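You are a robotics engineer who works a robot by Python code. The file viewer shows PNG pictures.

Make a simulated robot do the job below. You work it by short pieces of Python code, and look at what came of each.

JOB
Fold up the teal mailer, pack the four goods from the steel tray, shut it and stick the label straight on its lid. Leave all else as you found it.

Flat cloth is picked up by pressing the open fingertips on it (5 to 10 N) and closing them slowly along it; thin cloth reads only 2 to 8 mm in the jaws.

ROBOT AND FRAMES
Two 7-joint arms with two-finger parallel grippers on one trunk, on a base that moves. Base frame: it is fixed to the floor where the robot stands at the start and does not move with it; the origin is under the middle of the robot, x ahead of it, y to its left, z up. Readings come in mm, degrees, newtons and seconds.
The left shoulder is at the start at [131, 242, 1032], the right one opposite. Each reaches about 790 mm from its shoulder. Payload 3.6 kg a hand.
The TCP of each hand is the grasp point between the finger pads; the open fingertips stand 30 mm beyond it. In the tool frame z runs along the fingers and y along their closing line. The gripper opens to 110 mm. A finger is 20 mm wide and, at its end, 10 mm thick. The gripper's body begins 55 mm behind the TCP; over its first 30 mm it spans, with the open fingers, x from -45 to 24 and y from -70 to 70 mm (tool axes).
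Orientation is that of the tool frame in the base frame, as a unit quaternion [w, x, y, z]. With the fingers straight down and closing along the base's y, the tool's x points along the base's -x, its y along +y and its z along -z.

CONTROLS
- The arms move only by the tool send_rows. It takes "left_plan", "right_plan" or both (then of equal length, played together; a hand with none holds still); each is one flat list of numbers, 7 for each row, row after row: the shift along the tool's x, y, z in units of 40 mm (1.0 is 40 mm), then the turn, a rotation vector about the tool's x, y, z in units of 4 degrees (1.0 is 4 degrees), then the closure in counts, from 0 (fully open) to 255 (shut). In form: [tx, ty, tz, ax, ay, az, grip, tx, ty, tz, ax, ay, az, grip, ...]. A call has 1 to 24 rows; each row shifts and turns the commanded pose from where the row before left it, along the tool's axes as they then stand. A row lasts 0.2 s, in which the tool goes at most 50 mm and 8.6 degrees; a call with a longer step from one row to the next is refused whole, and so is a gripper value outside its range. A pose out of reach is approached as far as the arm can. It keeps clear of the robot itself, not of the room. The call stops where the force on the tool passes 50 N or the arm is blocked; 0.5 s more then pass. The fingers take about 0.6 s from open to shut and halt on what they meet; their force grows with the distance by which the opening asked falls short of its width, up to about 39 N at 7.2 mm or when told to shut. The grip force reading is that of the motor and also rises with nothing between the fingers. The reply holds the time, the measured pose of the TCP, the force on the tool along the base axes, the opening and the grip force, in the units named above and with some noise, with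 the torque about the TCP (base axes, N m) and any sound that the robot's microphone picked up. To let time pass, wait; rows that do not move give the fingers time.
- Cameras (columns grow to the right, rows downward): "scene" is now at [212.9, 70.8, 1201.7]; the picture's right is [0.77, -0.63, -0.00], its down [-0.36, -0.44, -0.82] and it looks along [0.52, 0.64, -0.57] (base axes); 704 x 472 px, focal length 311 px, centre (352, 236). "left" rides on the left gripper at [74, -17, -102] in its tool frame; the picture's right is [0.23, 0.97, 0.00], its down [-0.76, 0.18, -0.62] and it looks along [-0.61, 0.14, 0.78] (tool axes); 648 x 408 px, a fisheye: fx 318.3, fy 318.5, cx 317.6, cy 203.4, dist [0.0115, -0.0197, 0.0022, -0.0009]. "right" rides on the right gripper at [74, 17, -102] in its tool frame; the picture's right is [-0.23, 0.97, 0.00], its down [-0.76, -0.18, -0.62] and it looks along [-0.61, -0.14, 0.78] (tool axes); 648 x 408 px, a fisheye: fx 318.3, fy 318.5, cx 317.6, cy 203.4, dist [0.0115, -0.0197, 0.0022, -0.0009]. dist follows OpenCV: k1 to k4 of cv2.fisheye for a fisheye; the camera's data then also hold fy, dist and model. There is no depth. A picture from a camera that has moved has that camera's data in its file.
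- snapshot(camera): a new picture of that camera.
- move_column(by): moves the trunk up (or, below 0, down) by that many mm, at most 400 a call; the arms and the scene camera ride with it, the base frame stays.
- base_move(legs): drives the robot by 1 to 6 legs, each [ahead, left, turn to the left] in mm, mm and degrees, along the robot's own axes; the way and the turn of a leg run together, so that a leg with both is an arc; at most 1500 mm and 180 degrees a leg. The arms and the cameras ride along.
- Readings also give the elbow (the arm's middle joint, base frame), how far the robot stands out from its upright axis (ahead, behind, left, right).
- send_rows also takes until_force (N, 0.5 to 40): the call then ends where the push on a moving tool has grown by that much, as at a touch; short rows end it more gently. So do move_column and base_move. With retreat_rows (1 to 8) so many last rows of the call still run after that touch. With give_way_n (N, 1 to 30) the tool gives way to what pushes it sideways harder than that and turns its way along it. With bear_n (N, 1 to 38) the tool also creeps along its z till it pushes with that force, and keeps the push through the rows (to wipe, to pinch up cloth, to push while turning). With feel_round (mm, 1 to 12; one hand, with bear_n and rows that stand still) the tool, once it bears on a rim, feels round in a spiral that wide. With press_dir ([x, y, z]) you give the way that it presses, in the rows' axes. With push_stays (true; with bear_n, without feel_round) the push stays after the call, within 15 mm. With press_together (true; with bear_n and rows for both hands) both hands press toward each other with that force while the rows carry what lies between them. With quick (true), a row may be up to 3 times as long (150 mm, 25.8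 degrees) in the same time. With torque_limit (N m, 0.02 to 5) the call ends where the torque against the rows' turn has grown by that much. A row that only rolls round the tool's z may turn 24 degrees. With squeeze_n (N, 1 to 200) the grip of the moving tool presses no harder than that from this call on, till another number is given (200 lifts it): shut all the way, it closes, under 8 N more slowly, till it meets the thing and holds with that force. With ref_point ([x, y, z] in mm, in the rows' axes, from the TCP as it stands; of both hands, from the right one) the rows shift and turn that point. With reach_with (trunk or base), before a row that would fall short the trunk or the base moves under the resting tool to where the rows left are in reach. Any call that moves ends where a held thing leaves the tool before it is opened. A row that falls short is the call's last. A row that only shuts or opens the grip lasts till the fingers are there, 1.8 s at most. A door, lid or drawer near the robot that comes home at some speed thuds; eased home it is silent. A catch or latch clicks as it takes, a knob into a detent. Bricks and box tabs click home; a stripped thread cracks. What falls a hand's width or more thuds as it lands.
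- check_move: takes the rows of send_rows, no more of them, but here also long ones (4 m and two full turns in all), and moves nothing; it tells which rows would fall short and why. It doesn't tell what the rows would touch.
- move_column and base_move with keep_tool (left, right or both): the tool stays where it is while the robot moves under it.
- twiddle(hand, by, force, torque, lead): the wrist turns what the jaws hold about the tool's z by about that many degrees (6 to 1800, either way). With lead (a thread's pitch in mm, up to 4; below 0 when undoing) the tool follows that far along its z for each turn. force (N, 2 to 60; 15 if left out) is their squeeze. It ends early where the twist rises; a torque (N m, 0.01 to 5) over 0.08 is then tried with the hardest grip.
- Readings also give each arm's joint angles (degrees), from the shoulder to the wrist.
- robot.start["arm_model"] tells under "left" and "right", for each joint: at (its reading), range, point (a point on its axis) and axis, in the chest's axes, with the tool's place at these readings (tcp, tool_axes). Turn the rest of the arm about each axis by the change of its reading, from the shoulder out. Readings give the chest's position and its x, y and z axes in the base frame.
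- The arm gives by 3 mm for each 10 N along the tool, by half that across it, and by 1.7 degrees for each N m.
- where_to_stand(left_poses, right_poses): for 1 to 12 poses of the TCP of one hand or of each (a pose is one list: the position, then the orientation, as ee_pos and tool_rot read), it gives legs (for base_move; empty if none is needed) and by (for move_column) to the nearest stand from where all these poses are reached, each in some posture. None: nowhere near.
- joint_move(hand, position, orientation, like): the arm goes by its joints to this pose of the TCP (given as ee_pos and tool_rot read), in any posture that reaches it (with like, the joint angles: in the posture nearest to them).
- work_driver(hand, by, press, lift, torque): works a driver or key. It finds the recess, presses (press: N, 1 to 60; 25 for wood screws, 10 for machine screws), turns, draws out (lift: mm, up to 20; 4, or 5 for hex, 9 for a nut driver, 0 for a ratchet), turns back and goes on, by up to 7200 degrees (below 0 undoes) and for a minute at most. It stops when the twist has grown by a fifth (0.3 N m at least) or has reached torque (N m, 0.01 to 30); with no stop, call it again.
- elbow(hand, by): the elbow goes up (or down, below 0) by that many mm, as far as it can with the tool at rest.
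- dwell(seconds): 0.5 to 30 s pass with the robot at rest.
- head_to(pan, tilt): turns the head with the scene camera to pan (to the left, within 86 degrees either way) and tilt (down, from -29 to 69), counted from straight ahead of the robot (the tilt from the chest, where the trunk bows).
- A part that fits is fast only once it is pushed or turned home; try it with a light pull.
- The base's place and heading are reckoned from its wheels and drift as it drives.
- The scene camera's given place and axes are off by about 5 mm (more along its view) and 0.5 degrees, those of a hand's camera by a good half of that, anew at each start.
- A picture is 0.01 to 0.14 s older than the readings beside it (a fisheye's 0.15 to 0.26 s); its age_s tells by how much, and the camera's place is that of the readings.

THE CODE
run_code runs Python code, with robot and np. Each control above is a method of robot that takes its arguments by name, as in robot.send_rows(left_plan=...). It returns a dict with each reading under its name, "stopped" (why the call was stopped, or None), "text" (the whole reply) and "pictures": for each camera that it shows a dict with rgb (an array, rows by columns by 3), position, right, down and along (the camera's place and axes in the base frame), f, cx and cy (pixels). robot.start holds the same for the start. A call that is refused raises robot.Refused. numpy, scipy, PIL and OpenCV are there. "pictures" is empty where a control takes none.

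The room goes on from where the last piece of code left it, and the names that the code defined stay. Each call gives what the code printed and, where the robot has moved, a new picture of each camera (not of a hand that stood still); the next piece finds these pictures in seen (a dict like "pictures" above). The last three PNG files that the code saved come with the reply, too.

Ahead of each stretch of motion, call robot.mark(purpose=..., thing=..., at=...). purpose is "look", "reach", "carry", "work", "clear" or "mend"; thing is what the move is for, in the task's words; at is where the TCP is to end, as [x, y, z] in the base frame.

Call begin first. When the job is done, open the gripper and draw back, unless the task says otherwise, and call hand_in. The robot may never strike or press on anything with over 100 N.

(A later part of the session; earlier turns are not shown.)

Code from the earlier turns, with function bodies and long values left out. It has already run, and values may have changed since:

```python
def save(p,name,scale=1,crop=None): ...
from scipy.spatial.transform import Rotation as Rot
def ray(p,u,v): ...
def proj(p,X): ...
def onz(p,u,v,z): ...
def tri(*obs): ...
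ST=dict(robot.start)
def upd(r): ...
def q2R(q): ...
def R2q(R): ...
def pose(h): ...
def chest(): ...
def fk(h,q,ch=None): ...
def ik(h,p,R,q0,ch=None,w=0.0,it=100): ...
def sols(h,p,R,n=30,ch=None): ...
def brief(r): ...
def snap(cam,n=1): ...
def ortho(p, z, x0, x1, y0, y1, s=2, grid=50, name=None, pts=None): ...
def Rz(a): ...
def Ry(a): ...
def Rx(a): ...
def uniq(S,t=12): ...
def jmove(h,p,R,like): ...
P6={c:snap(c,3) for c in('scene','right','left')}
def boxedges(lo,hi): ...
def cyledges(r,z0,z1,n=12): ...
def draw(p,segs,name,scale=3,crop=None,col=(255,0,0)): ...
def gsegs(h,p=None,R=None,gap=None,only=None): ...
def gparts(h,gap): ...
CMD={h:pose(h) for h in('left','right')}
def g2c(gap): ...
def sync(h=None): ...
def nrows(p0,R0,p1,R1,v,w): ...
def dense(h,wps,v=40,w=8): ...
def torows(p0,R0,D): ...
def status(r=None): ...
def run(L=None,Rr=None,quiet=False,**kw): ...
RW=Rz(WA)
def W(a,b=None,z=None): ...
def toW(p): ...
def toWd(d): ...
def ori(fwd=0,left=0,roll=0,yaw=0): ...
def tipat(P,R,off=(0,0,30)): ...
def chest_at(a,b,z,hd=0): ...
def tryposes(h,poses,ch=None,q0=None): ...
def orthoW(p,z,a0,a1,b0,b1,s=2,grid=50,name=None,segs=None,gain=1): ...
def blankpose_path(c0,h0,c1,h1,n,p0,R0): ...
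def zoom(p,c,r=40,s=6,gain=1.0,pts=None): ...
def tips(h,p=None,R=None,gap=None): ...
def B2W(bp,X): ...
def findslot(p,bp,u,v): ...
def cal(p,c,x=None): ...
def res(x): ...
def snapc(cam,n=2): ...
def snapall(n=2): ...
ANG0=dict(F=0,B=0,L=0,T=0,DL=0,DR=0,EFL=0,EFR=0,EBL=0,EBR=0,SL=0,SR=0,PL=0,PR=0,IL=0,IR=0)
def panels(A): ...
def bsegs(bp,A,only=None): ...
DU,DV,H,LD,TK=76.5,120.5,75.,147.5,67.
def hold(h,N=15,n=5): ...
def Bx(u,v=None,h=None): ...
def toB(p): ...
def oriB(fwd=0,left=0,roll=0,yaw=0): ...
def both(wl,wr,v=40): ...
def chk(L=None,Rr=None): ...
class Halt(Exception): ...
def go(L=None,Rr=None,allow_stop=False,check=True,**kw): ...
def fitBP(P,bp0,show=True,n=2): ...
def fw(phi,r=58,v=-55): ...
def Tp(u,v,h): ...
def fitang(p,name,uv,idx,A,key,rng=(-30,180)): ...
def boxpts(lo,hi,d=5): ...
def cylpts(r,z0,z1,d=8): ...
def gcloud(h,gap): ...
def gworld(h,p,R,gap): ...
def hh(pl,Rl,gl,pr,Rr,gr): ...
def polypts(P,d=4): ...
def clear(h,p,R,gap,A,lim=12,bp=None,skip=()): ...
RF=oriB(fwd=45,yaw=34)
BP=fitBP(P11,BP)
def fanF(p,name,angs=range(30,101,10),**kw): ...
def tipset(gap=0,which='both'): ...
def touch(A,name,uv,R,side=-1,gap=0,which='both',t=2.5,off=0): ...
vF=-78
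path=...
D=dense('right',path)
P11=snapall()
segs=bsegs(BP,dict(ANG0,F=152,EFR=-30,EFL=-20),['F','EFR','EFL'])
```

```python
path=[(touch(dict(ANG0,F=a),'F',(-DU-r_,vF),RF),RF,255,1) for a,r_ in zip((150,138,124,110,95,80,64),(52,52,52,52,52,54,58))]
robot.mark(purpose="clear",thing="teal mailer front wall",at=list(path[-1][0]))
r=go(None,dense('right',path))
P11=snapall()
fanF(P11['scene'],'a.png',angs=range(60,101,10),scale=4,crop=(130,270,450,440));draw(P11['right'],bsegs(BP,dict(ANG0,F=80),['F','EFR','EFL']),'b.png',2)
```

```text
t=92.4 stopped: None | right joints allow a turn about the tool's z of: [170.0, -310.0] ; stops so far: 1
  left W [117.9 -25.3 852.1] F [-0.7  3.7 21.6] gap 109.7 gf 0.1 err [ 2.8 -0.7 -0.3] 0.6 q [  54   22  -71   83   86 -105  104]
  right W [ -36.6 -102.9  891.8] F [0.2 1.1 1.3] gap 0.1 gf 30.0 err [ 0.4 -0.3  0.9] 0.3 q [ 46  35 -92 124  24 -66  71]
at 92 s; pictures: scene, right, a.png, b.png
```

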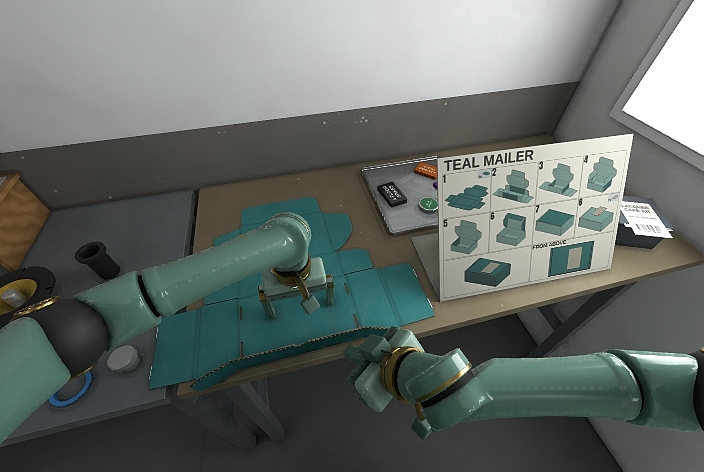

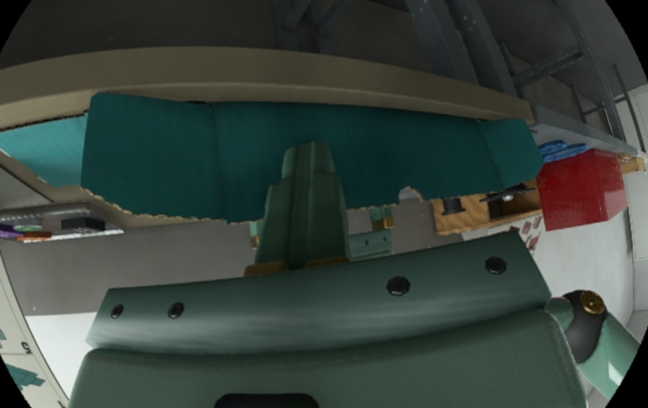

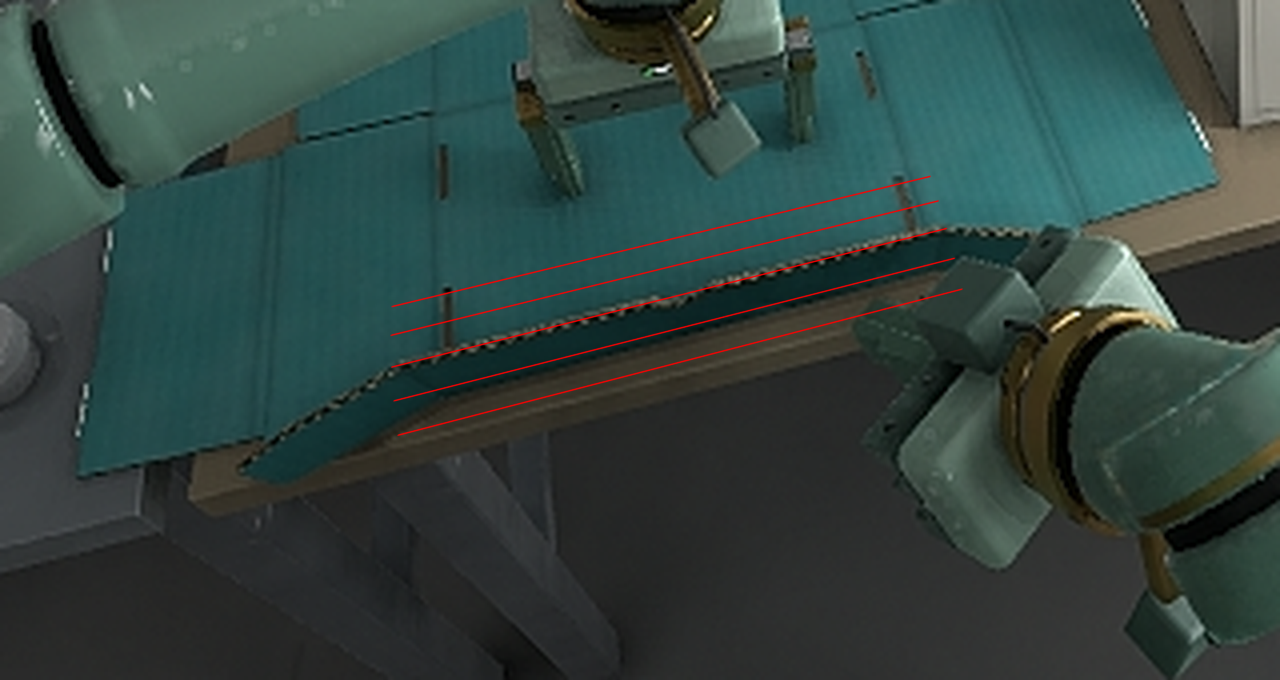

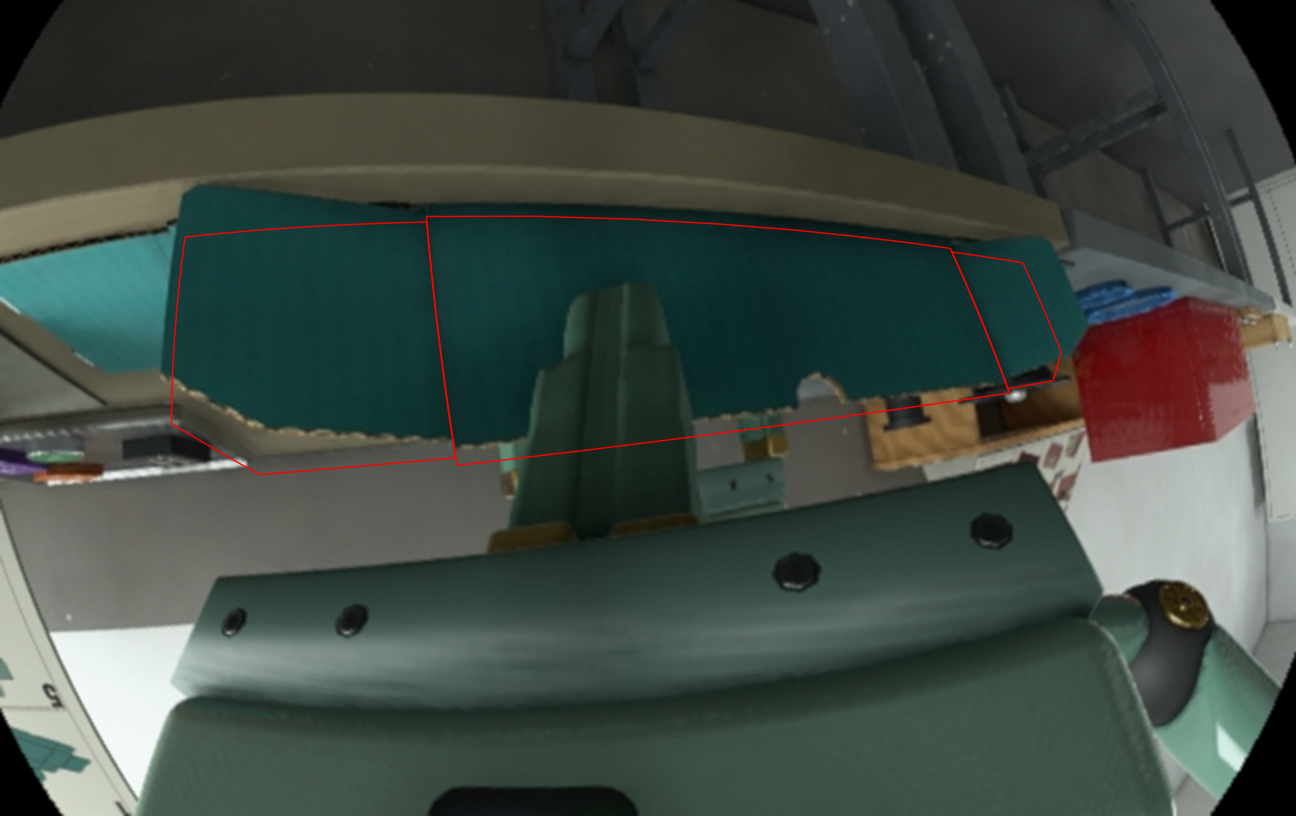

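```python
c6={c:cal(P6[c],c) for c in P6}
for nm,o in(('tube top',((c6['scene'],194.5,197.5),(c6['left'],363,257))),('tweeter',((c6['scene'],191,248),(c6['left'],379,196))),('woofer',((c6['scene'],137,221),(c6['left'],431,248))),('knob',((c6['scene'],206.5,284),(c6['left'],358,139)))):
    X,e=tri(*o);print(nm,toW(X),e)
BP=fitBP(P11,BP)
ANG=dict(ANG0,F=80,EFL=-20,EFR=-20)
RA=lambda sl,yw: oriB(left=-(90-sl),roll=-90,yaw=-yw)
print(toWd(RA(28,20)[:,2]),toWd(RA(28,0)[:,0]))
BPn=np.array([84,BP[1],-1.0]);BPo=BP.copy();BP=BPn
RHd=oriB(fwd=14);pH=tipat(Bx(-40,15,0),RHd,(9,0,30))
print('hold',clear('right',pH,RHd,110,ANG))
LP=[]
for B,L,sl,yw,r_,v in((20,4,26,0,112,126),(35,8,22,0,112,124),(50,8,22,5,110,120),(65,6,26,12,108,112),(80,6,32,20,105,104),(95,5,38,25,102,98),(110,2,42,27,100,98),(122,-10,45,27,100,98),(134,-22,45,27,100,98),(146,-34,45,27,100,98)):
    A=dict(ANG,B=B,L=L,EBL=-38*(B>140));R=RA(sl,yw);p=touch(A,'L',(DU+r_,v),R);LP.append((p,R))
    print(B,clear('left',p,R,0,A),clear('right',pH,RHd,110,A,skip=('base','F')),hh(p,R,0,pH,RHd,110))
ch=chest_at(-357,-6,1175,-15.4)
tryposes('left',[(tipat(Bx(188,122,14),RA(28,0)),RA(28,0))]+LP[::2]+LP[-1:],ch,q0=[60,30,-80,80,50,-70,10])
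BP=BPo
```

```text
tube top [326.2 395.7 894.8] [1.7, 1.7]
tweeter [187.6 373.2 851.3] [1.1, 1.1]
woofer [217.7 481.4 913.3] [4.9, 4.9]
knob [ 90.4 308.2 839.4] [0.6, 0.6]
BP [ 97.7 -15.4  -0.2] [('scene', 1), ('scene', 3), ('left', 0)] 0.8
[-0.3 -0.8 -0.5] [ 0.   0.5 -0.9]
hold ['f+/base 1', 'f-/base 1']
20 ['f-/L 11', 'f+/DL 1', 'f-/DL 0', 'low 816'] [] (np.float64(199.4), 'body', 'f+')
35 ['f-/L 9', 'f+/DL 1', 'f-/DL 1', 'low 835'] [] (np.float64(196.1), 'body', 'body')
50 ['f+/L 11', 'f-/L 6', 'f+/DL 2', 'f-/DL 0', 'body/DL 10'] [] (np.float64(175.1), 'f-', 'body')
65 ['f+/L 11', 'f-/L 2', 'f+/DL 11', 'f-/DL 0', 'body/DL 1'] [] (np.float64(150.3), 'f-', 'body')
80 ['f+/L 11', 'f-/L 3', 'f-/DL 3', 'body/DL 2'] [] (np.float64(122.8), 'f-', 'body')
95 ['f+/L 11', 'f-/L 2', 'f-/DL 5', 'body/DL 1'] [] (np.float64(96.3), 'f-', 'body')
110 ['f+/L 10', 'f-/L 2', 'f-/DL 3'] [] (np.float64(74.5), 'f-', 'body')
122 ['f+/L 10', 'f-/L 2', 'f-/DL 4'] ['wrist/T 9'] (np.float64(60.6), 'f-', 'body')
134 ['f+/L 10', 'f-/L 2', 'f-/DL 4'] ['body/L 7', 'wrist/L 5', 'wrist/T 1'] (np.float64(49.5), 'f-', 'body')
146 ['f+/L 10', 'f-/L 2', 'f-/DL 4'] ['body/L 1', 'wrist/L 1', 'wrist/T 0'] (np.float64(41.4), 'f-', 'f+')
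   left [274.6 129.8 852.1] err 0.1 [ 57  48 -59  58 156 -78 -74] elbow [  11.1  367.1 1031.2] d 554
   left [273.  134.3 865.3] err 0.0 [ 57  50 -58  59 159 -79 -74] elbow [   8.   373.8 1034.1] d 551
   left [245.1 129.5 914.3] err 0.2 [ 55  55 -54  70 162 -82 -69] elbow [  -4.   397.4 1046.3] d 526
   left [200.1 110.5 942.7] err 0.0 [ 64  57 -60  80 157 -91 -59] elbow [   6.2  401.2 1072.4] d 496
   left [147.3 101.4 941.6] err 0.0 [ 65  61 -63  96 147 -89 -52] elbow [  -2.9  417.5 1086.7] d 444
   left [120.6 100.9 926.3] err 0.0 [ 63  64 -64 104 141 -84 -51] elbow [ -14.5  429.  1087.3] d 417
   left [110.5 101.1 914.3] err 0.0 [ 61  65 -64 105 139 -81 -52] elbow [ -19.7  432.4 1084.2] d 411
at 92 s; pictures: none, as the robot has not moved
```

```python
RA=lambda sl,yw: oriB(left=-(90-sl),roll=90,yaw=-yw)
BPo=BP.copy();BP=BPn
LIDP=((20,4,26,0,112,126),(35,8,22,0,112,124),(50,8,20,3,110,122),(65,6,20,10,108,118),(80,6,24,22,105,110),(95,5,32,30,102,102),(110,2,40,30,100,98),(122,-10,45,28,100,98),(134,-22,45,27,100,98),(146,-34,45,27,100,98))
LP=[]
for B,L,sl,yw,r_,v in LIDP:
    A=dict(ANG,B=B,L=L,EBL=-38*(B>140));R=RA(sl,yw);p=touch(A,'L',(DU+r_,v),R);LP.append((p,R))
    print(B,clear('left',p,R,0,A),hh(p,R,0,pH,RHd,110))
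tryposes('left',[(tipat(Bx(188,122,14),RA(28,0)),RA(28,0))]+LP[::2]+LP[-1:],ch,q0=[70,45,-80,60,140,-70,100])
BP=BPo
```

```text
20 ['f+/L 11', 'f+/DL 0', 'f-/DL 1'] (np.float64(199.4), 'body', 'f+')
35 ['f+/L 9', 'f+/DL 1', 'f-/DL 1'] (np.float64(196.1), 'body', 'body')
50 ['f+/L 8', 'f+/DL 1', 'f-/DL 2'] (np.float64(176.1), 'f+', 'body')
65 ['f+/L 6', 'f-/L 12', 'f+/DL 1', 'f-/DL 11'] (np.float64(153.8), 'f+', 'body')
80 ['f+/L 2', 'f-/L 11', 'f+/DL 2', 'body/DL 11'] (np.float64(127.1), 'f+', 'body')
95 ['f+/L 3', 'f-/L 10', 'f+/DL 4', 'body/DL 8'] (np.float64(100.0), 'f+', 'body')
110 ['f+/L 2', 'f-/L 10', 'f+/DL 3'] (np.float64(74.8), 'f+', 'body')
122 ['f+/L 2', 'f-/L 10', 'f+/DL 4'] (np.float64(60.7), 'f+', 'body')
134 ['f+/L 2', 'f-/L 10', 'f+/DL 4'] (np.float64(49.5), 'f+', 'body')
146 ['f+/L 2', 'f-/L 10', 'f+/DL 4'] (np.float64(41.4), 'f+', 'f+')
   left [274.6 129.8 852.1] err 0.2 [ 61  49 -67  58 162 -75 102] elbow [  16.2  369.7 1043.1] d 554
   left [273.  134.3 865.3] err 0.2 [ 59  50 -63  59 162 -77 104] elbow [  11.1  375.7 1041.7] d 551
   left [244.2 132.  913.4] err 0.2 [ 52  55 -51  71 162 -80 110] elbow [ -11.4  400.9 1039.3] d 523
   left [201.4 118.  939.1] err 0.2 [  55   52  -47   73  162 -103  122] elbow [   1.8  386.2 1039.8] d 516
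   left [148.5 101.4 940.8] err 0.0 [ 57  57 -51  93 148 -99 131] elbow [  -4.   405.2 1058.9] d 455
   left [120.6 100.9 926.3] err 0.0 [ 53  61 -51 104 139 -90 134] elbow [ -21.4  424.  1062.1] d 417
   left [110.5 101.1 914.3] err 0.0 [ 51  62 -51 105 137 -88 133] elbow [ -27.5  427.8 1058.9] d 411
at 92 s; pictures: none, as the robot has not moved
```

```python
sync()
pl,Rl=CMD['left'];pr,Rr_=CMD['right']
RP=oriB(fwd=10,roll=90)
def wallpt(r,v,F=80): return Bx(-DU-r*np.cos(np.radians(F)),v,r*np.sin(np.radians(F))-1.4)
pP=tipat(wallpt(48,-35),RP)
pw=tipat(Bx(178,205,135),RA(35,-6))
wl=[(pl+[0,0,50],Rl,60),(Bx(80,110,190),oriB(left=-25,roll=45),200),(pw,RA(35,-6),255)]
wr=[(pr+RW@[-5,0,50],Rr_,220),(pP-RP@[0,0,45]+[0,0,87],RP,g2c(44))]
DL,DR=both(wl,wr)
print(min(hh(a[0],a[1],110*(1-a[2]/255),b[0],b[1],110*(1-b[2]/255))[0] for a,b in list(zip(DL,DR))[::2]))
robot.mark(purpose="reach",thing="teal mailer lid and front wall",at=list(pw-[0,0,87]))
go(DL,DR)
r=upd(robot.move_column(by=-87));sync();status(r);print(toW(ST['chest position']),toW(ST['left_elbow']))
P13=snapall();BP=fitBP(P13,BP)
draw(P13['right'],bsegs(BP,ANG),'a.png',2)
```

```text
83.4
t=96.3 stopped: None | left joints allow a turn about the tool's z of: [310.0, -60.0] ; right joints allow a turn about the tool's z of: [150.0, -220.0] ; stops so far: 1
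  left W [275.4 213.1 965.2] F [0.9 0.9 0. ] gap 0.0 gf 30.6 err [  1.4  -0.3 -11. ] 0.9 q [ 50  50 -41  54 143 -88 119]
  right W [   2.7  -49.6 1027.7] F [-0.2 -0.9  0. ] gap 44.3 gf 0.0 err [ 3.   0.4 -3. ] 0.5 q [  90    5  -94  108  107 -105   32]
t=97.9 stopped: None | stops so far: 1
  left W [275.1 212.1 879.3] F [0.7 0.1 1.5] gap 0.0 gf 30.4 err [0. 0. 0.] 0.0 q [ 45  53 -33  64 140 -87 122]
  right W [  1.9 -49.8 943.4] F [-0.5 -0.7 -1.1] gap 44.3 gf 0.1 err [0. 0. 0.] 0.0 q [ 108    2 -106  112  108  -87   32]
[-303.9  -18.5 1178.8] [ -24.1  402.6 1027.8]
BP [ 96.4 -14.1  -1.2] [('scene', 1), ('left', 0), ('left', 1), ('right', 0), ('right', 3)] 3.1
at 98 s; pictures: scene, right, left, a.png
```

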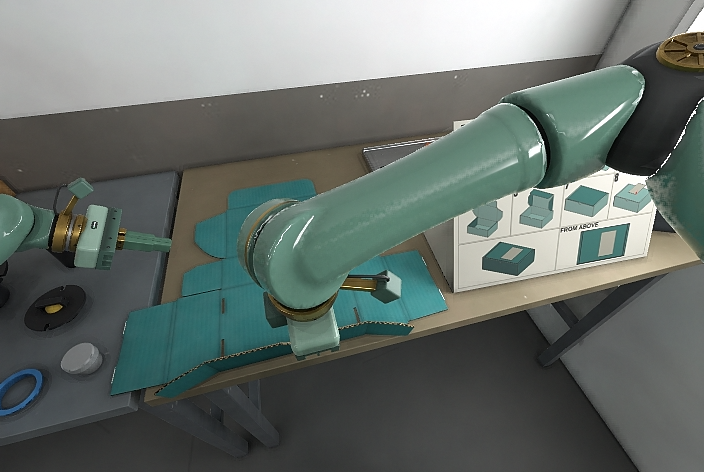

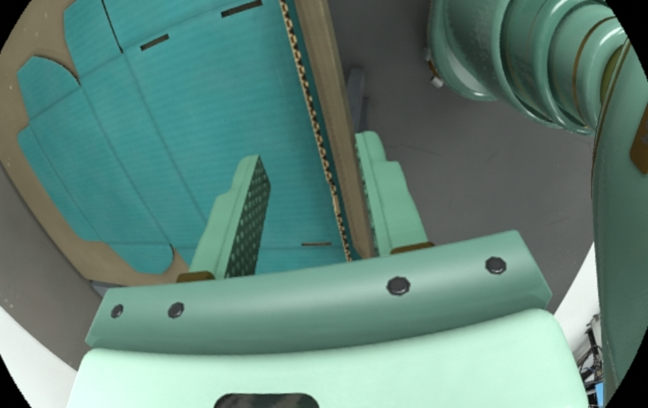

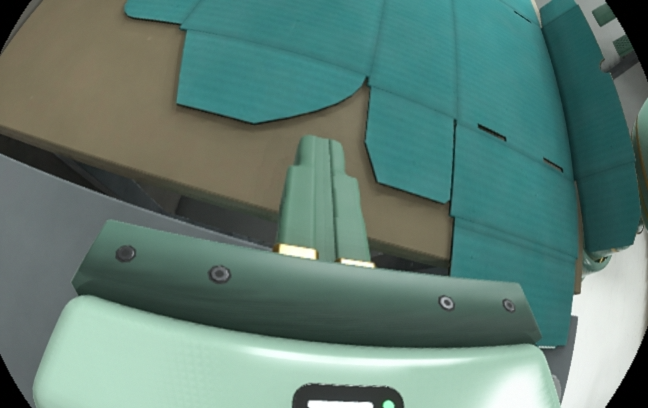

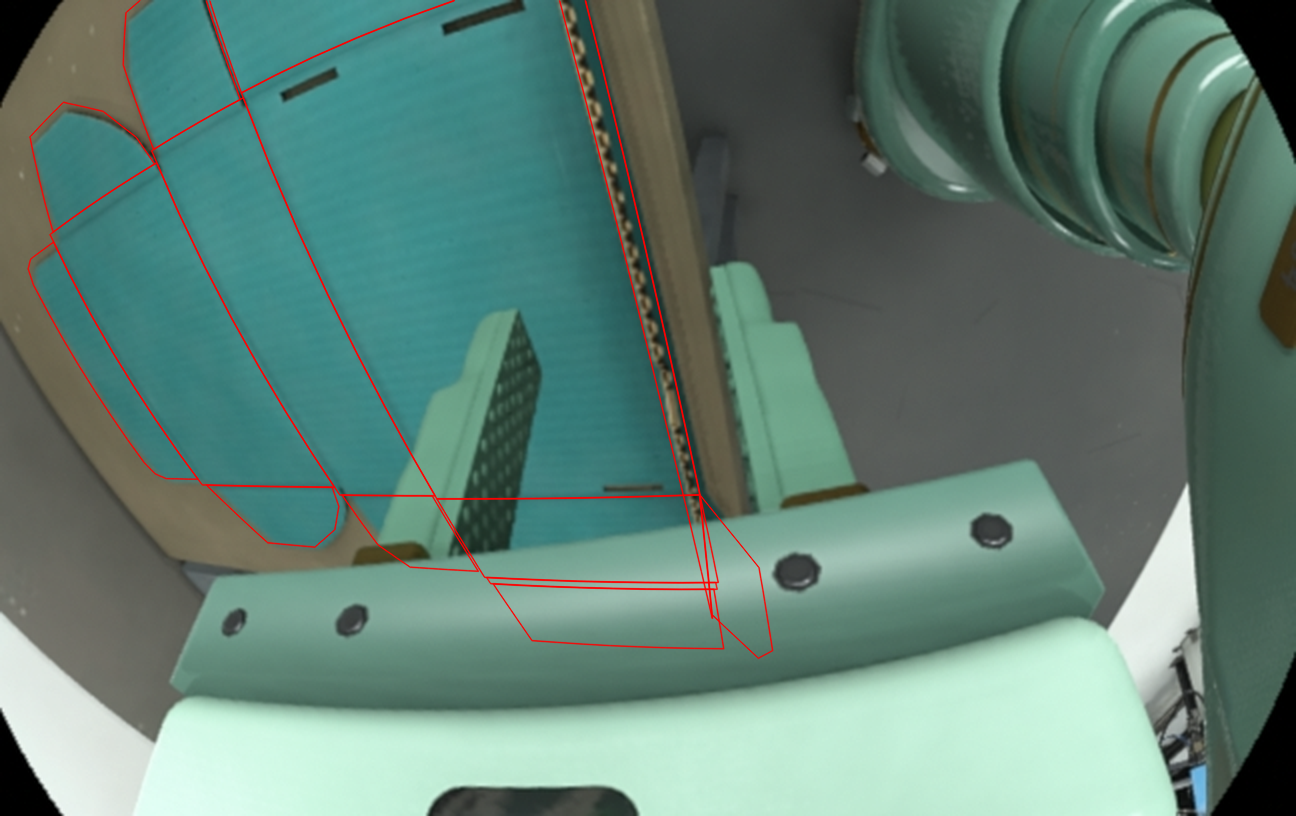

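```python
RP=oriB(fwd=10,roll=90);pP=tipat(wallpt(46,-35),RP)
robot.mark(purpose="reach",thing="teal mailer front wall",at=list(pP))
go(None,dense('right',[(pP,RP,g2c(30),3),(pP,RP,255,2),(pP,RP,255,2)]),squeeze_n=30)
def rolled(p,R,ang,shift):
    ax=RW@Rz(BP[2])@[1,0,0];Q=Rot.from_rotvec(ax*np.radians(ang)).as_matrix();o=Bx(0,-DV,-2.7)
    return o+Q@(p-o)+RW@np.array(shift,float),Q@R
D=dense('right',[rolled(pP,RP,a,[-s,0,0])+(255,1) for a,s in((2,3),(4.5,6),(7,9),(10,11),(12.5,12))])
robot.mark(purpose="work",thing="teal mailer, tilted",at=list(D[-1][0]))
go(None,D)
P14=snapall()
def rsegs(ang,shift,A):
    return [(rolled(a,np.eye(3),ang,shift)[0],rolled(b,np.eye(3),ang,shift)[0]) for a,b in bsegs(BP,A)]
draw(P14['left'],rsegs(12.5,[-12,0,0],ANG),'a.png',2)
```

```text
t=100.7 stopped: None | right joints allow a turn about the tool's z of: [140.0, -210.0] ; stops so far: 1
  left W [274.1 212.9 878.5] F [ 0.1  0.6 -0.4] gap 0.0 gf 29.5 err [-1.1  0.8 -0.8] 0.2 q [ 45  53 -33  64 140 -87 122]
  right W [  7.8 -46.  898. ] F [ 0.9 -0.1  1.2] gap 2.1 gf 39.0 err [1.7 1.2 0.6] 0.4 q [ 102    1 -110  109  101  -84   32]
t=102.2 stopped: None | right joints allow a turn about the tool's z of: [140.0, -200.0] ; stops so far: 1
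  left W [274.2 213.1 878.4] F [-0.1 -0.7 -0.1] gap 0.0 gf 30.2 err [-1.   1.  -0.9] 0.2 q [ 45  53 -33  64 140 -87 122]
  right W [ -5.3 -65.4 914.1] F [0.3 0.8 0.6] gap 2.1 gf 39.3 err [ 1.   0.3 -0. ] 0.9 q [  99   13 -106  119   93  -77   29]
at 102 s; pictures: scene, right, a.png
```

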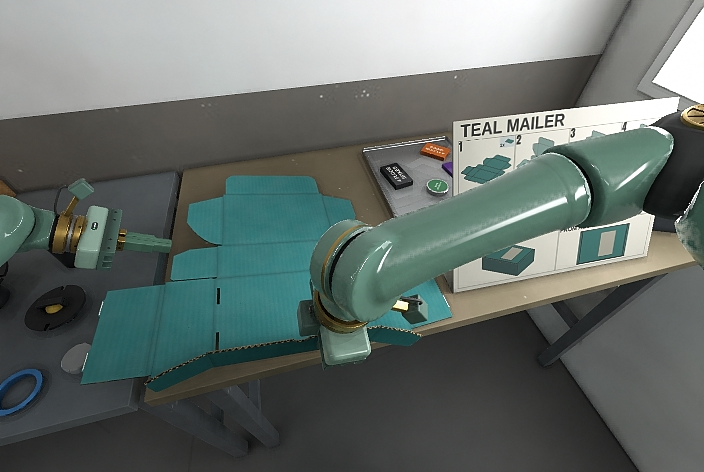

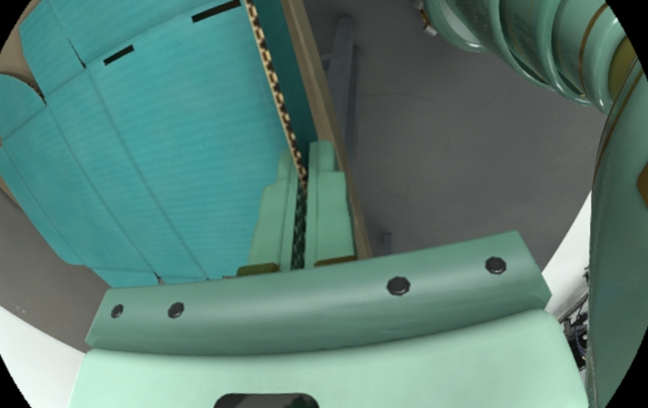

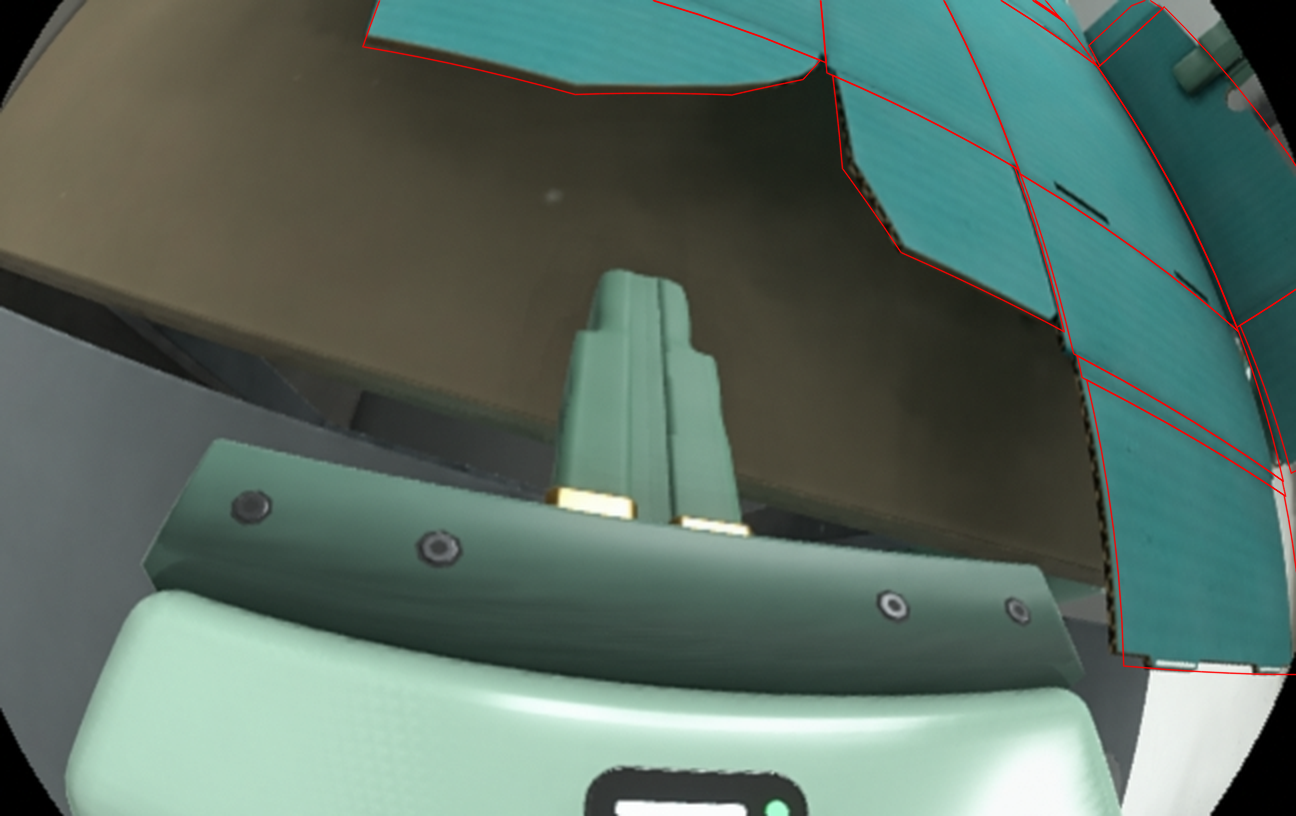

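```python
sync('left')
BP=BP+[-12,0,0]
R=RA(28,-3)
DL=dense('left',[(tipat(Bx(193,168,18),RA(31,-4)),RA(31,-4),255,2),(tipat(Bx(193,120,15),R),R,255,3),(tipat(Bx(192,118,26),R),R,255,1)])
robot.mark(purpose="reach",thing="teal mailer lid",at=list(DL[-1][0]))
go(DL,None)
BP=BP+[12,0,0]
D=dense('right',[rolled(pP,RP,a,[-12,0,0])+(255,1) for a in(9,6,3,0)])
BP=BP+[-12,0,0]
robot.mark(purpose="work",thing="teal mailer, laid down",at=list(D[-1][0]))
go(None,D)
P14=snapall();BP=fitBP(P14,BP)
draw(P14['left'],bsegs(BP,dict(ANG,B=18,DL=10)),'a.png',2)
```

```text
t=103.7 stopped: None | left joints allow a turn about the tool's z of: [310.0, -60.0] ; stops so far: 1
  left W [278.5 125.8 864.3] F [ 0.4  0.5 -0.3] gap 0.0 gf 30.1 err [ 0.5 -0.4  0.2] 0.4 q [ 47  42 -34  61 138 -84 119]
  right W [ -4.9 -65.8 914. ] F [1.  0.8 1.4] gap 2.1 gf 38.9 err [ 1.5 -0.1 -0.1] 0.9 q [  99   13 -106  119   93  -77   28]
t=105.1 stopped: None | right joints allow a turn about the tool's z of: [140.0, -210.0] ; stops so far: 1
  left W [280.1 126.8 863.4] F [-0.7  0.4 -0.7] gap 0.0 gf 30.5 err [ 2.   0.5 -0.7] 0.4 q [ 47  42 -34  61 138 -84 118]
  right W [ -4.7 -46.5 896.4] F [-0.4 -1.3  1.3] gap 2.1 gf 39.5 err [ 1.3  0.7 -1. ] 0.4 q [ 103    1 -110  112  100  -84   35]
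BP [ 84.4 -14.1  -1.2] [] 0.0
at 105 s; pictures: scene, right, left, a.png
```

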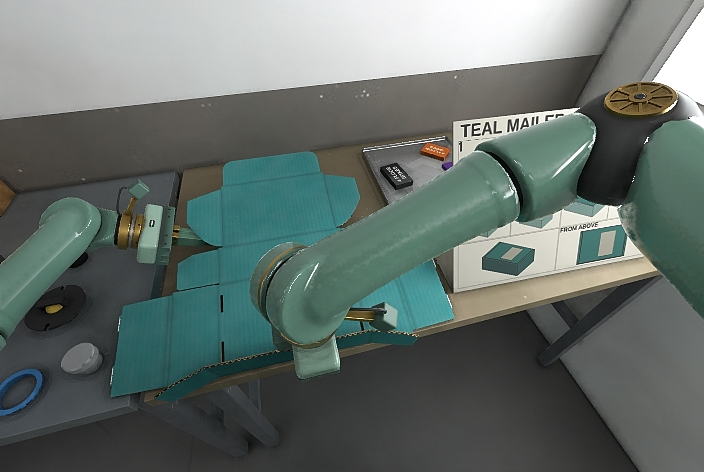

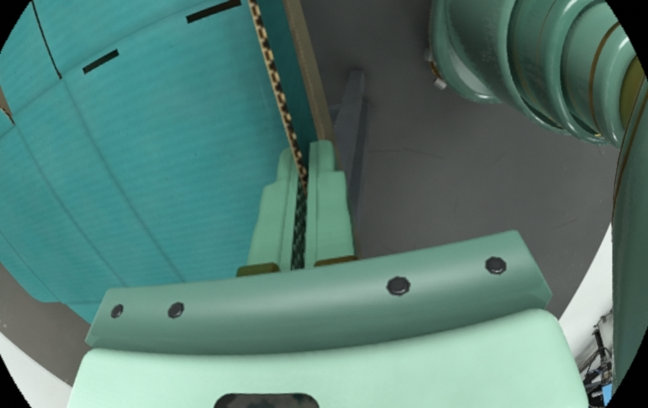

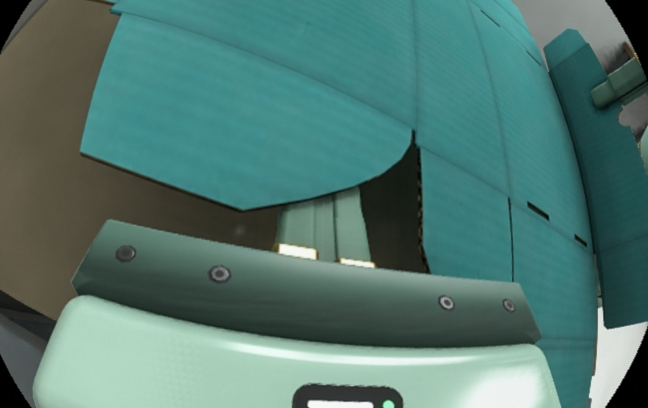

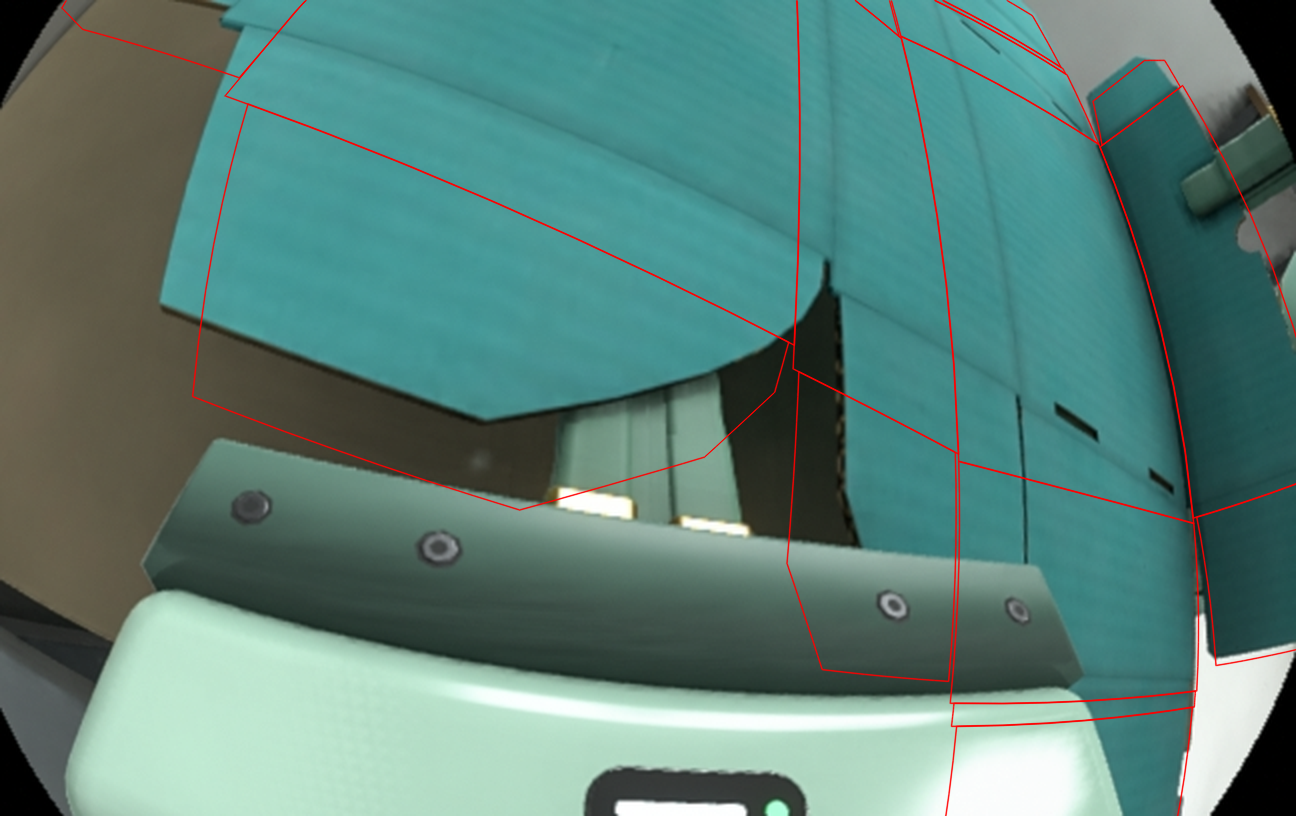

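```python
sync('right');p,R=CMD['right']
RHd=oriB(fwd=14);pH=tipat(Bx(-33,15,0),RHd,(9,0,30))
D=dense('right',[(p,R,g2c(26),2),(p-R@[0,0,42],R,g2c(40),2),(pH+[0,0,88]+RW@[-8,0,0],RHd,0),(pH+[0,0,14],RHd,0,3)])
robot.mark(purpose="reach",thing="teal mailer base",at=list(pH))
go(None,D,squeeze_n=200)
P15=snapall()
draw(P15['left'],bsegs(BP,dict(ANG,B=18,DL=10)),'a.png',2)
```

```text
t=110.6 stopped: None | right joints allow a turn about the tool's z of: [60.0, -290.0] ; stops so far: 1
  left W [280.2 126.5 863.3] F [ 0.3  1.2 -0.6] gap 0.0 gf 30.4 err [ 2.1  0.3 -0.8] 0.5 q [ 47  42 -34  61 138 -84 119]
  right W [ 52.4   2.4 869.6] F [ 0.1 -0.1  0. ] gap 109.3 gf 0.1 err [-0.8  0.9  0.3] 0.8 q [ 106  -13 -119   93  100  -70  115]
at 111 s; pictures: scene, right, a.png
```

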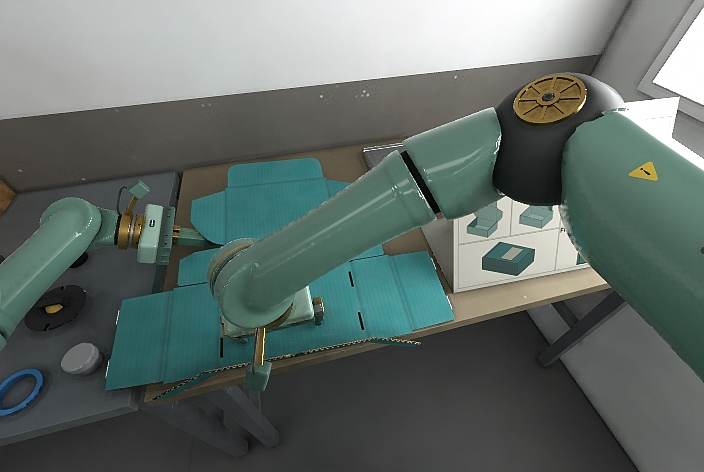

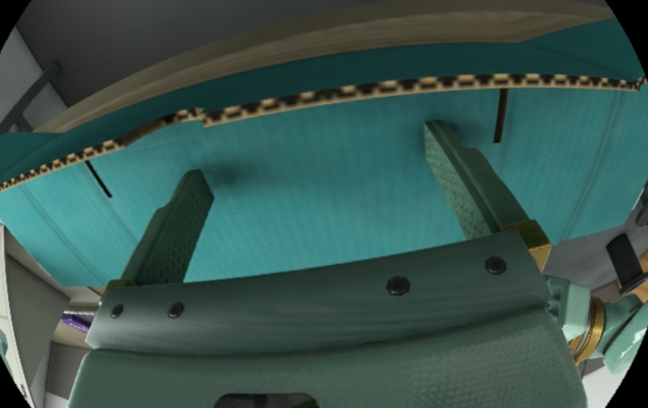

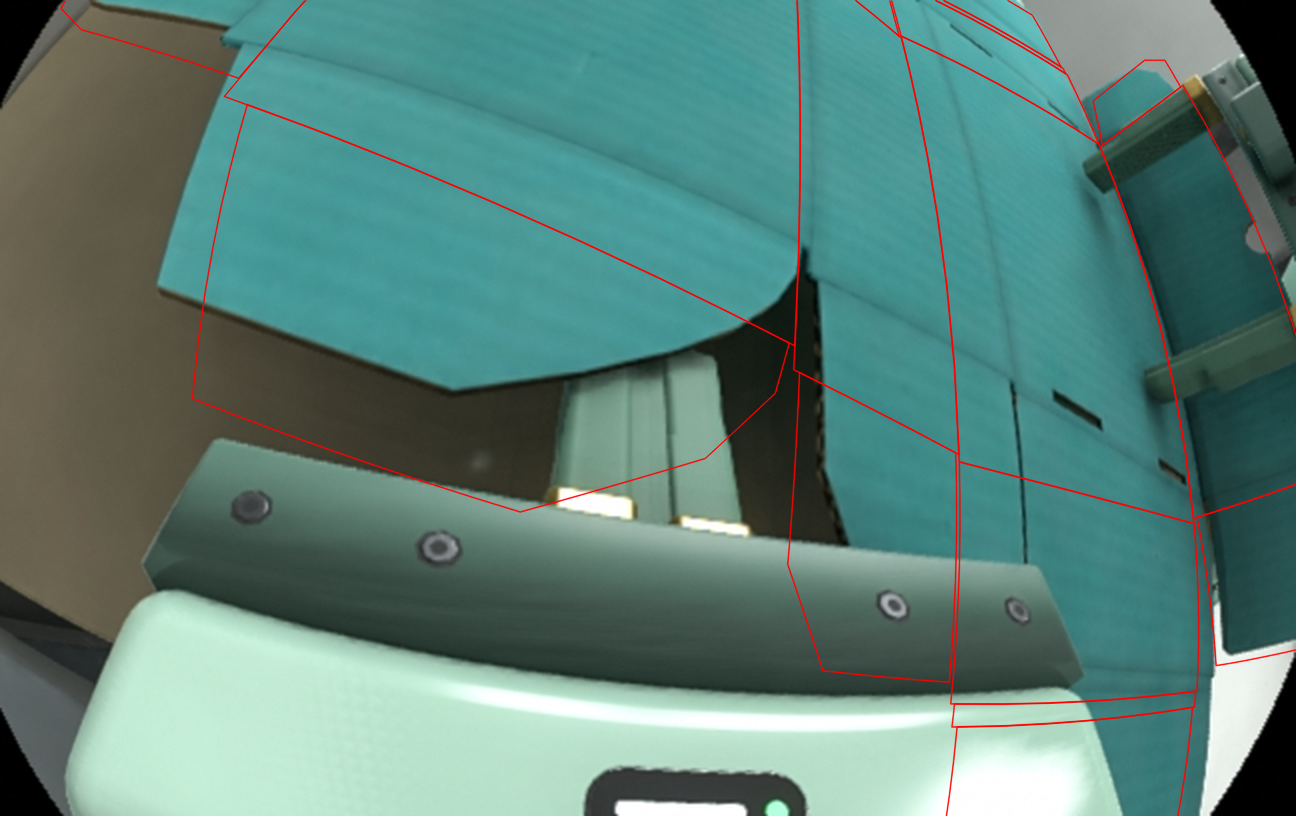

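```python
robot.mark(purpose="work",thing="teal mailer base, held down",at=list(pH))
R=RA(27,-2)
go(dense('left',[(tipat(Bx(196,109,22),R),R,255,2)]),dense('right',[(pH+[0,0,3],RHd,0,2)]),quiet=True)
r=hold('right',26,8);status(r);print(toB(pose('right')[0]+pose('right')[1]@[9,0,30]))
P15=snapall();BP=fitBP(P15,BP)
draw(P15['left'],bsegs(BP,dict(ANG,B=18,DL=15)),'a.png',2)
```

```text
t=113.0 stopped: None | right joints allow a turn about the tool's z of: [60.0, -280.0] ; stops so far: 1
  left W [281.4 116.3 859.7] F [-0.2  0.5 -3.5] gap 0.0 gf 30.1 err [-0.9 -1.2  0.1] 0.2 q [ 48  40 -34  57 139 -86 117]
  right W [ 52.7   1.4 855.4] F [ 1.9 -3.4 23.4] gap 109.4 gf 0.0 err [0. 0. 0.] 0.5 q [ 102  -12 -118   92   97  -72  116]
[-33.4  14.8   0.1]
BP [ 89.1 -24.4  -3.9] [('scene', 3), ('left', 0), ('left', 1)] 1.4
at 113 s; pictures: scene, right, left, a.png
```

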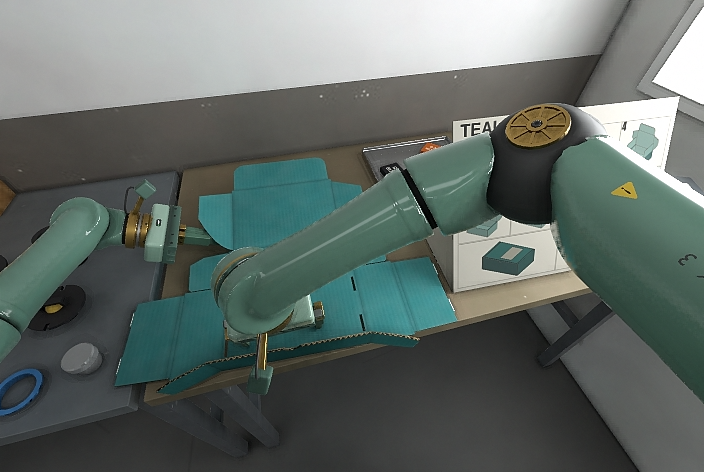

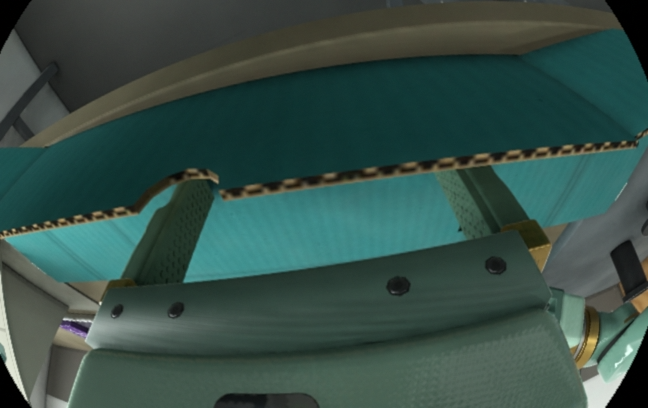

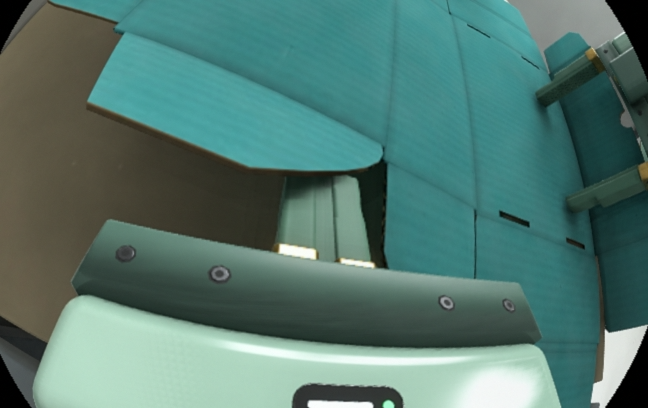

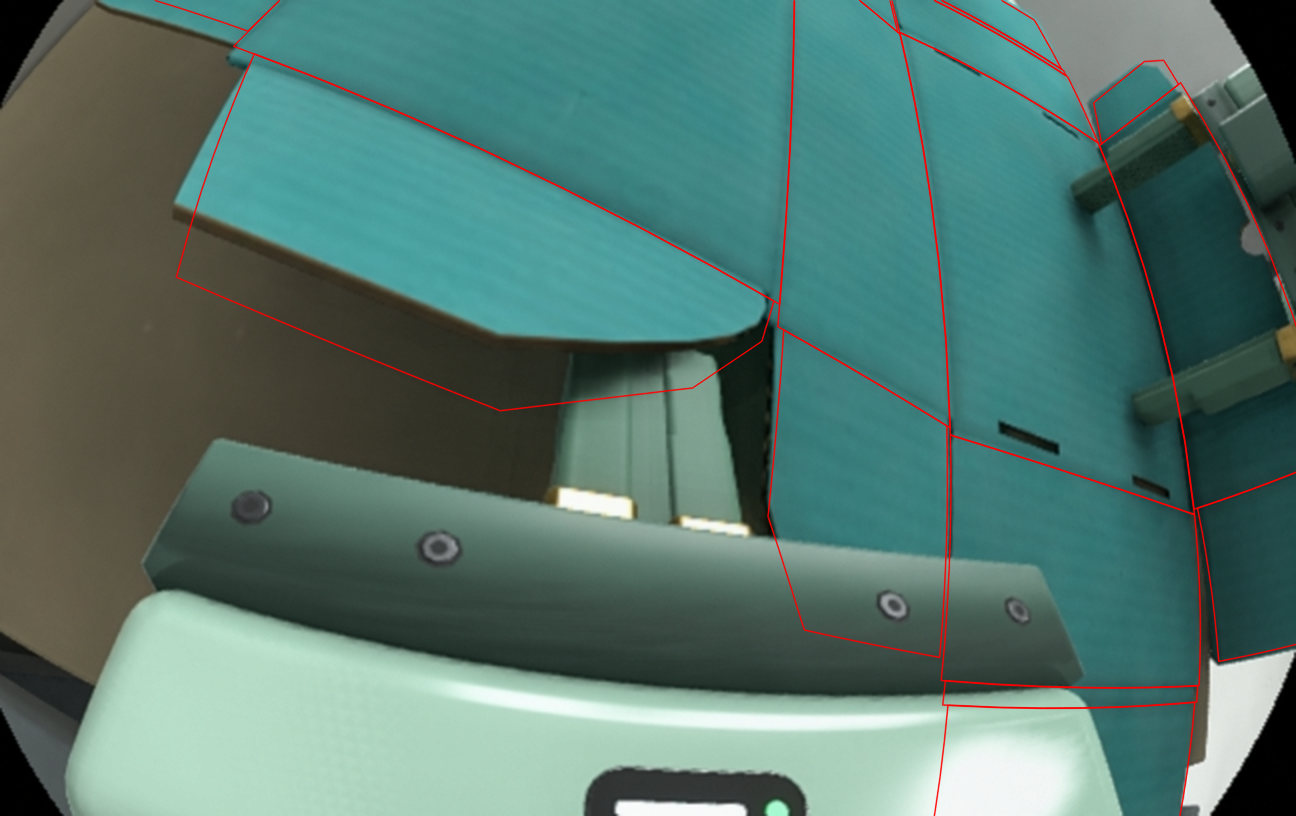

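```python
print(toB(pose('left')[0]+pose('left')[1]@[0,0,30]))
pr,Rr_=pose('right')
LIDP=((19,0,27,0,116,104,28),(28,4,24,0,116,99,24),(40,8,20,2,116,99,18),(52,8,18,8,114,99,15),(65,6,20,16,110,99,10),(80,6,25,26,106,99,6),(95,5,33,32,102,98,3),(110,0,40,31,100,98,3),(122,-12,45,28,100,98,3),(134,-24,45,27,100,98,3),(144,-35,45,27,100,98,3))
LP=[]
for B,L,sl,yw,r_,v,dl in LIDP:
    A=dict(ANG,B=B,L=L,DL=dl,EBL=-38*(B>140));R=RA(sl,yw);p=touch(A,'L',(DU+r_,v),R);LP.append((p,R,255))
    print(B,toB(p+R@[0,0,30]),clear('left',p,R,0,A,lim=8),clear('right',pr,Rr_,110,A,skip=('base','F'),lim=8),hh(p,R,0,pr,Rr_,110))
print(chk(dense('left',LP,v=25)))
```

```text
[184.5 126.6  22. ]
19 [190.5 104.   25.3] ['f+/L 1', 'f-/L 1', 'f+/DL 1', 'f-/DL 1', 'body/DL 2'] [] (np.float64(190.3), 'body', 'f+')
28 [185.2  99.   44.6] ['f+/L 0', 'f-/L 1', 'f+/DL 1', 'f-/DL 1', 'body/DL 1'] [] (np.float64(185.6), 'body', 'body')
40 [172.8  99.   68.4] ['f+/L 1', 'f-/L 6', 'f+/DL 1', 'f-/DL 6', 'body/DL 2'] [] (np.float64(181.4), 'f+', 'body')
52 [155.4  99.   85.2] ['f+/L 1', 'f+/DL 1', 'body/DL 2'] [] (np.float64(163.6), 'f+', 'body')
65 [133.5  99.   96.3] ['f+/L 2', 'f+/DL 3', 'body/DL 2'] [] (np.float64(143.1), 'f+', 'body')
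80 [104.9  99.  103.9] ['f+/L 2', 'f+/DL 6', 'body/DL 6'] [] (np.float64(117.7), 'f+', 'body')
95 [ 76.8  98.  103.3] ['f+/L 3', 'f+/DL 6'] [] (np.float64(92.5), 'f+', 'body')
110 [52.3 98.  97.6] ['f+/L 2', 'f+/DL 4'] [] (np.float64(72.0), 'f+', 'body')
122 [38.6 98.  90.9] ['f+/L 2', 'f+/DL 4'] [] (np.float64(61.1), 'f+', 'body')
134 [26.2 98.  81.2] ['f+/L 2', 'f+/DL 4'] ['wrist/T 3'] (np.float64(49.0), 'f+', 'body')
144 [18.2 98.  71.4] ['f+/L 2', 'f+/DL 4'] ['body/L 1', 'wrist/L 1', 'wrist/T 1'] (np.float64(43.4), 'f+', 'body')
True
at 113 s; pictures: scene
```

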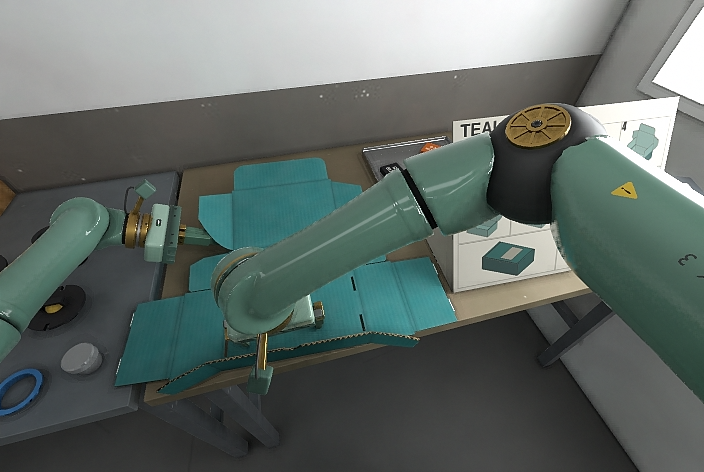

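```python
LIDP=((20,0,26,0,114,116,26),(28,4,23,0,114,112,22),(40,8,19,3,114,111,16),(52,8,18,10,113,110,12),(65,6,20,18,110,107,8),(80,6,25,27,106,103,5),(95,5,33,32,102,99,3),(110,0,40,31,100,98,3),(122,-12,45,28,100,98,3),(134,-24,45,27,100,98,3),(144,-35,45,27,100,98,3))
LP=[]
for B,L,sl,yw,r_,v,dl in LIDP:
    A=dict(ANG,B=B,L=L,DL=dl);R=RA(sl,yw);p=touch(A,'L',(DU+r_,v),R);LP.append((p,R,255))
    if B<100: print(B,clear('left',p,R,0,A,lim=8))
print(toB(ST['right_elbow']))
robot.mark(purpose="work",thing="teal mailer back wall and lid",at=list(LP[7][0]))
go(dense('left',LP[:8],v=16),None)
P16=snapall();BP=fitBP(P16,BP)
A=dict(ANG,B=110,L=0)
draw(P16['left'],bsegs(BP,A),'a.png',2);draw(P16['scene'],bsegs(BP,A),'b.png',3,(60,60,480,420))
```

```text
20 ['f+/L 2', 'f-/L 5', 'f+/DL 1', 'f-/DL 5']
28 ['f+/L 1', 'f-/L 5', 'f+/DL 0', 'f-/DL 5']
40 ['f+/L 1', 'f+/DL 1']
52 ['f+/L 2', 'f+/DL 1']
65 ['f+/L 3', 'f+/DL 3']
80 ['f+/L 2', 'f+/DL 5']
95 ['f+/L 3', 'f+/DL 5']
[-109.5 -233.5  350.2]
t=116.4 stopped: None | left joints allow a turn about the tool's z of: [350.0, -60.0] ; stops so far: 1
  left W [162.   88.3 942.1] F [ 2.3 -0.1 -0.5] gap 0.0 gf 30.2 err [ 1.  -0.5  1.2] 0.4 q [  52   45  -37   86  146 -117  140]
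  right W [ 53.6   1.6 854.2] F [ 0.5 -4.4 25. ] gap 109.3 gf 0.1 err [ 0.9  0.2 -1.2] 0.5 q [ 102  -12 -118   91   97  -72  116]
BP [ 88.7 -26.1  -5.6] [('scene', 3)] 0.0
at 116 s; pictures: scene, left, a.png, b.png
```

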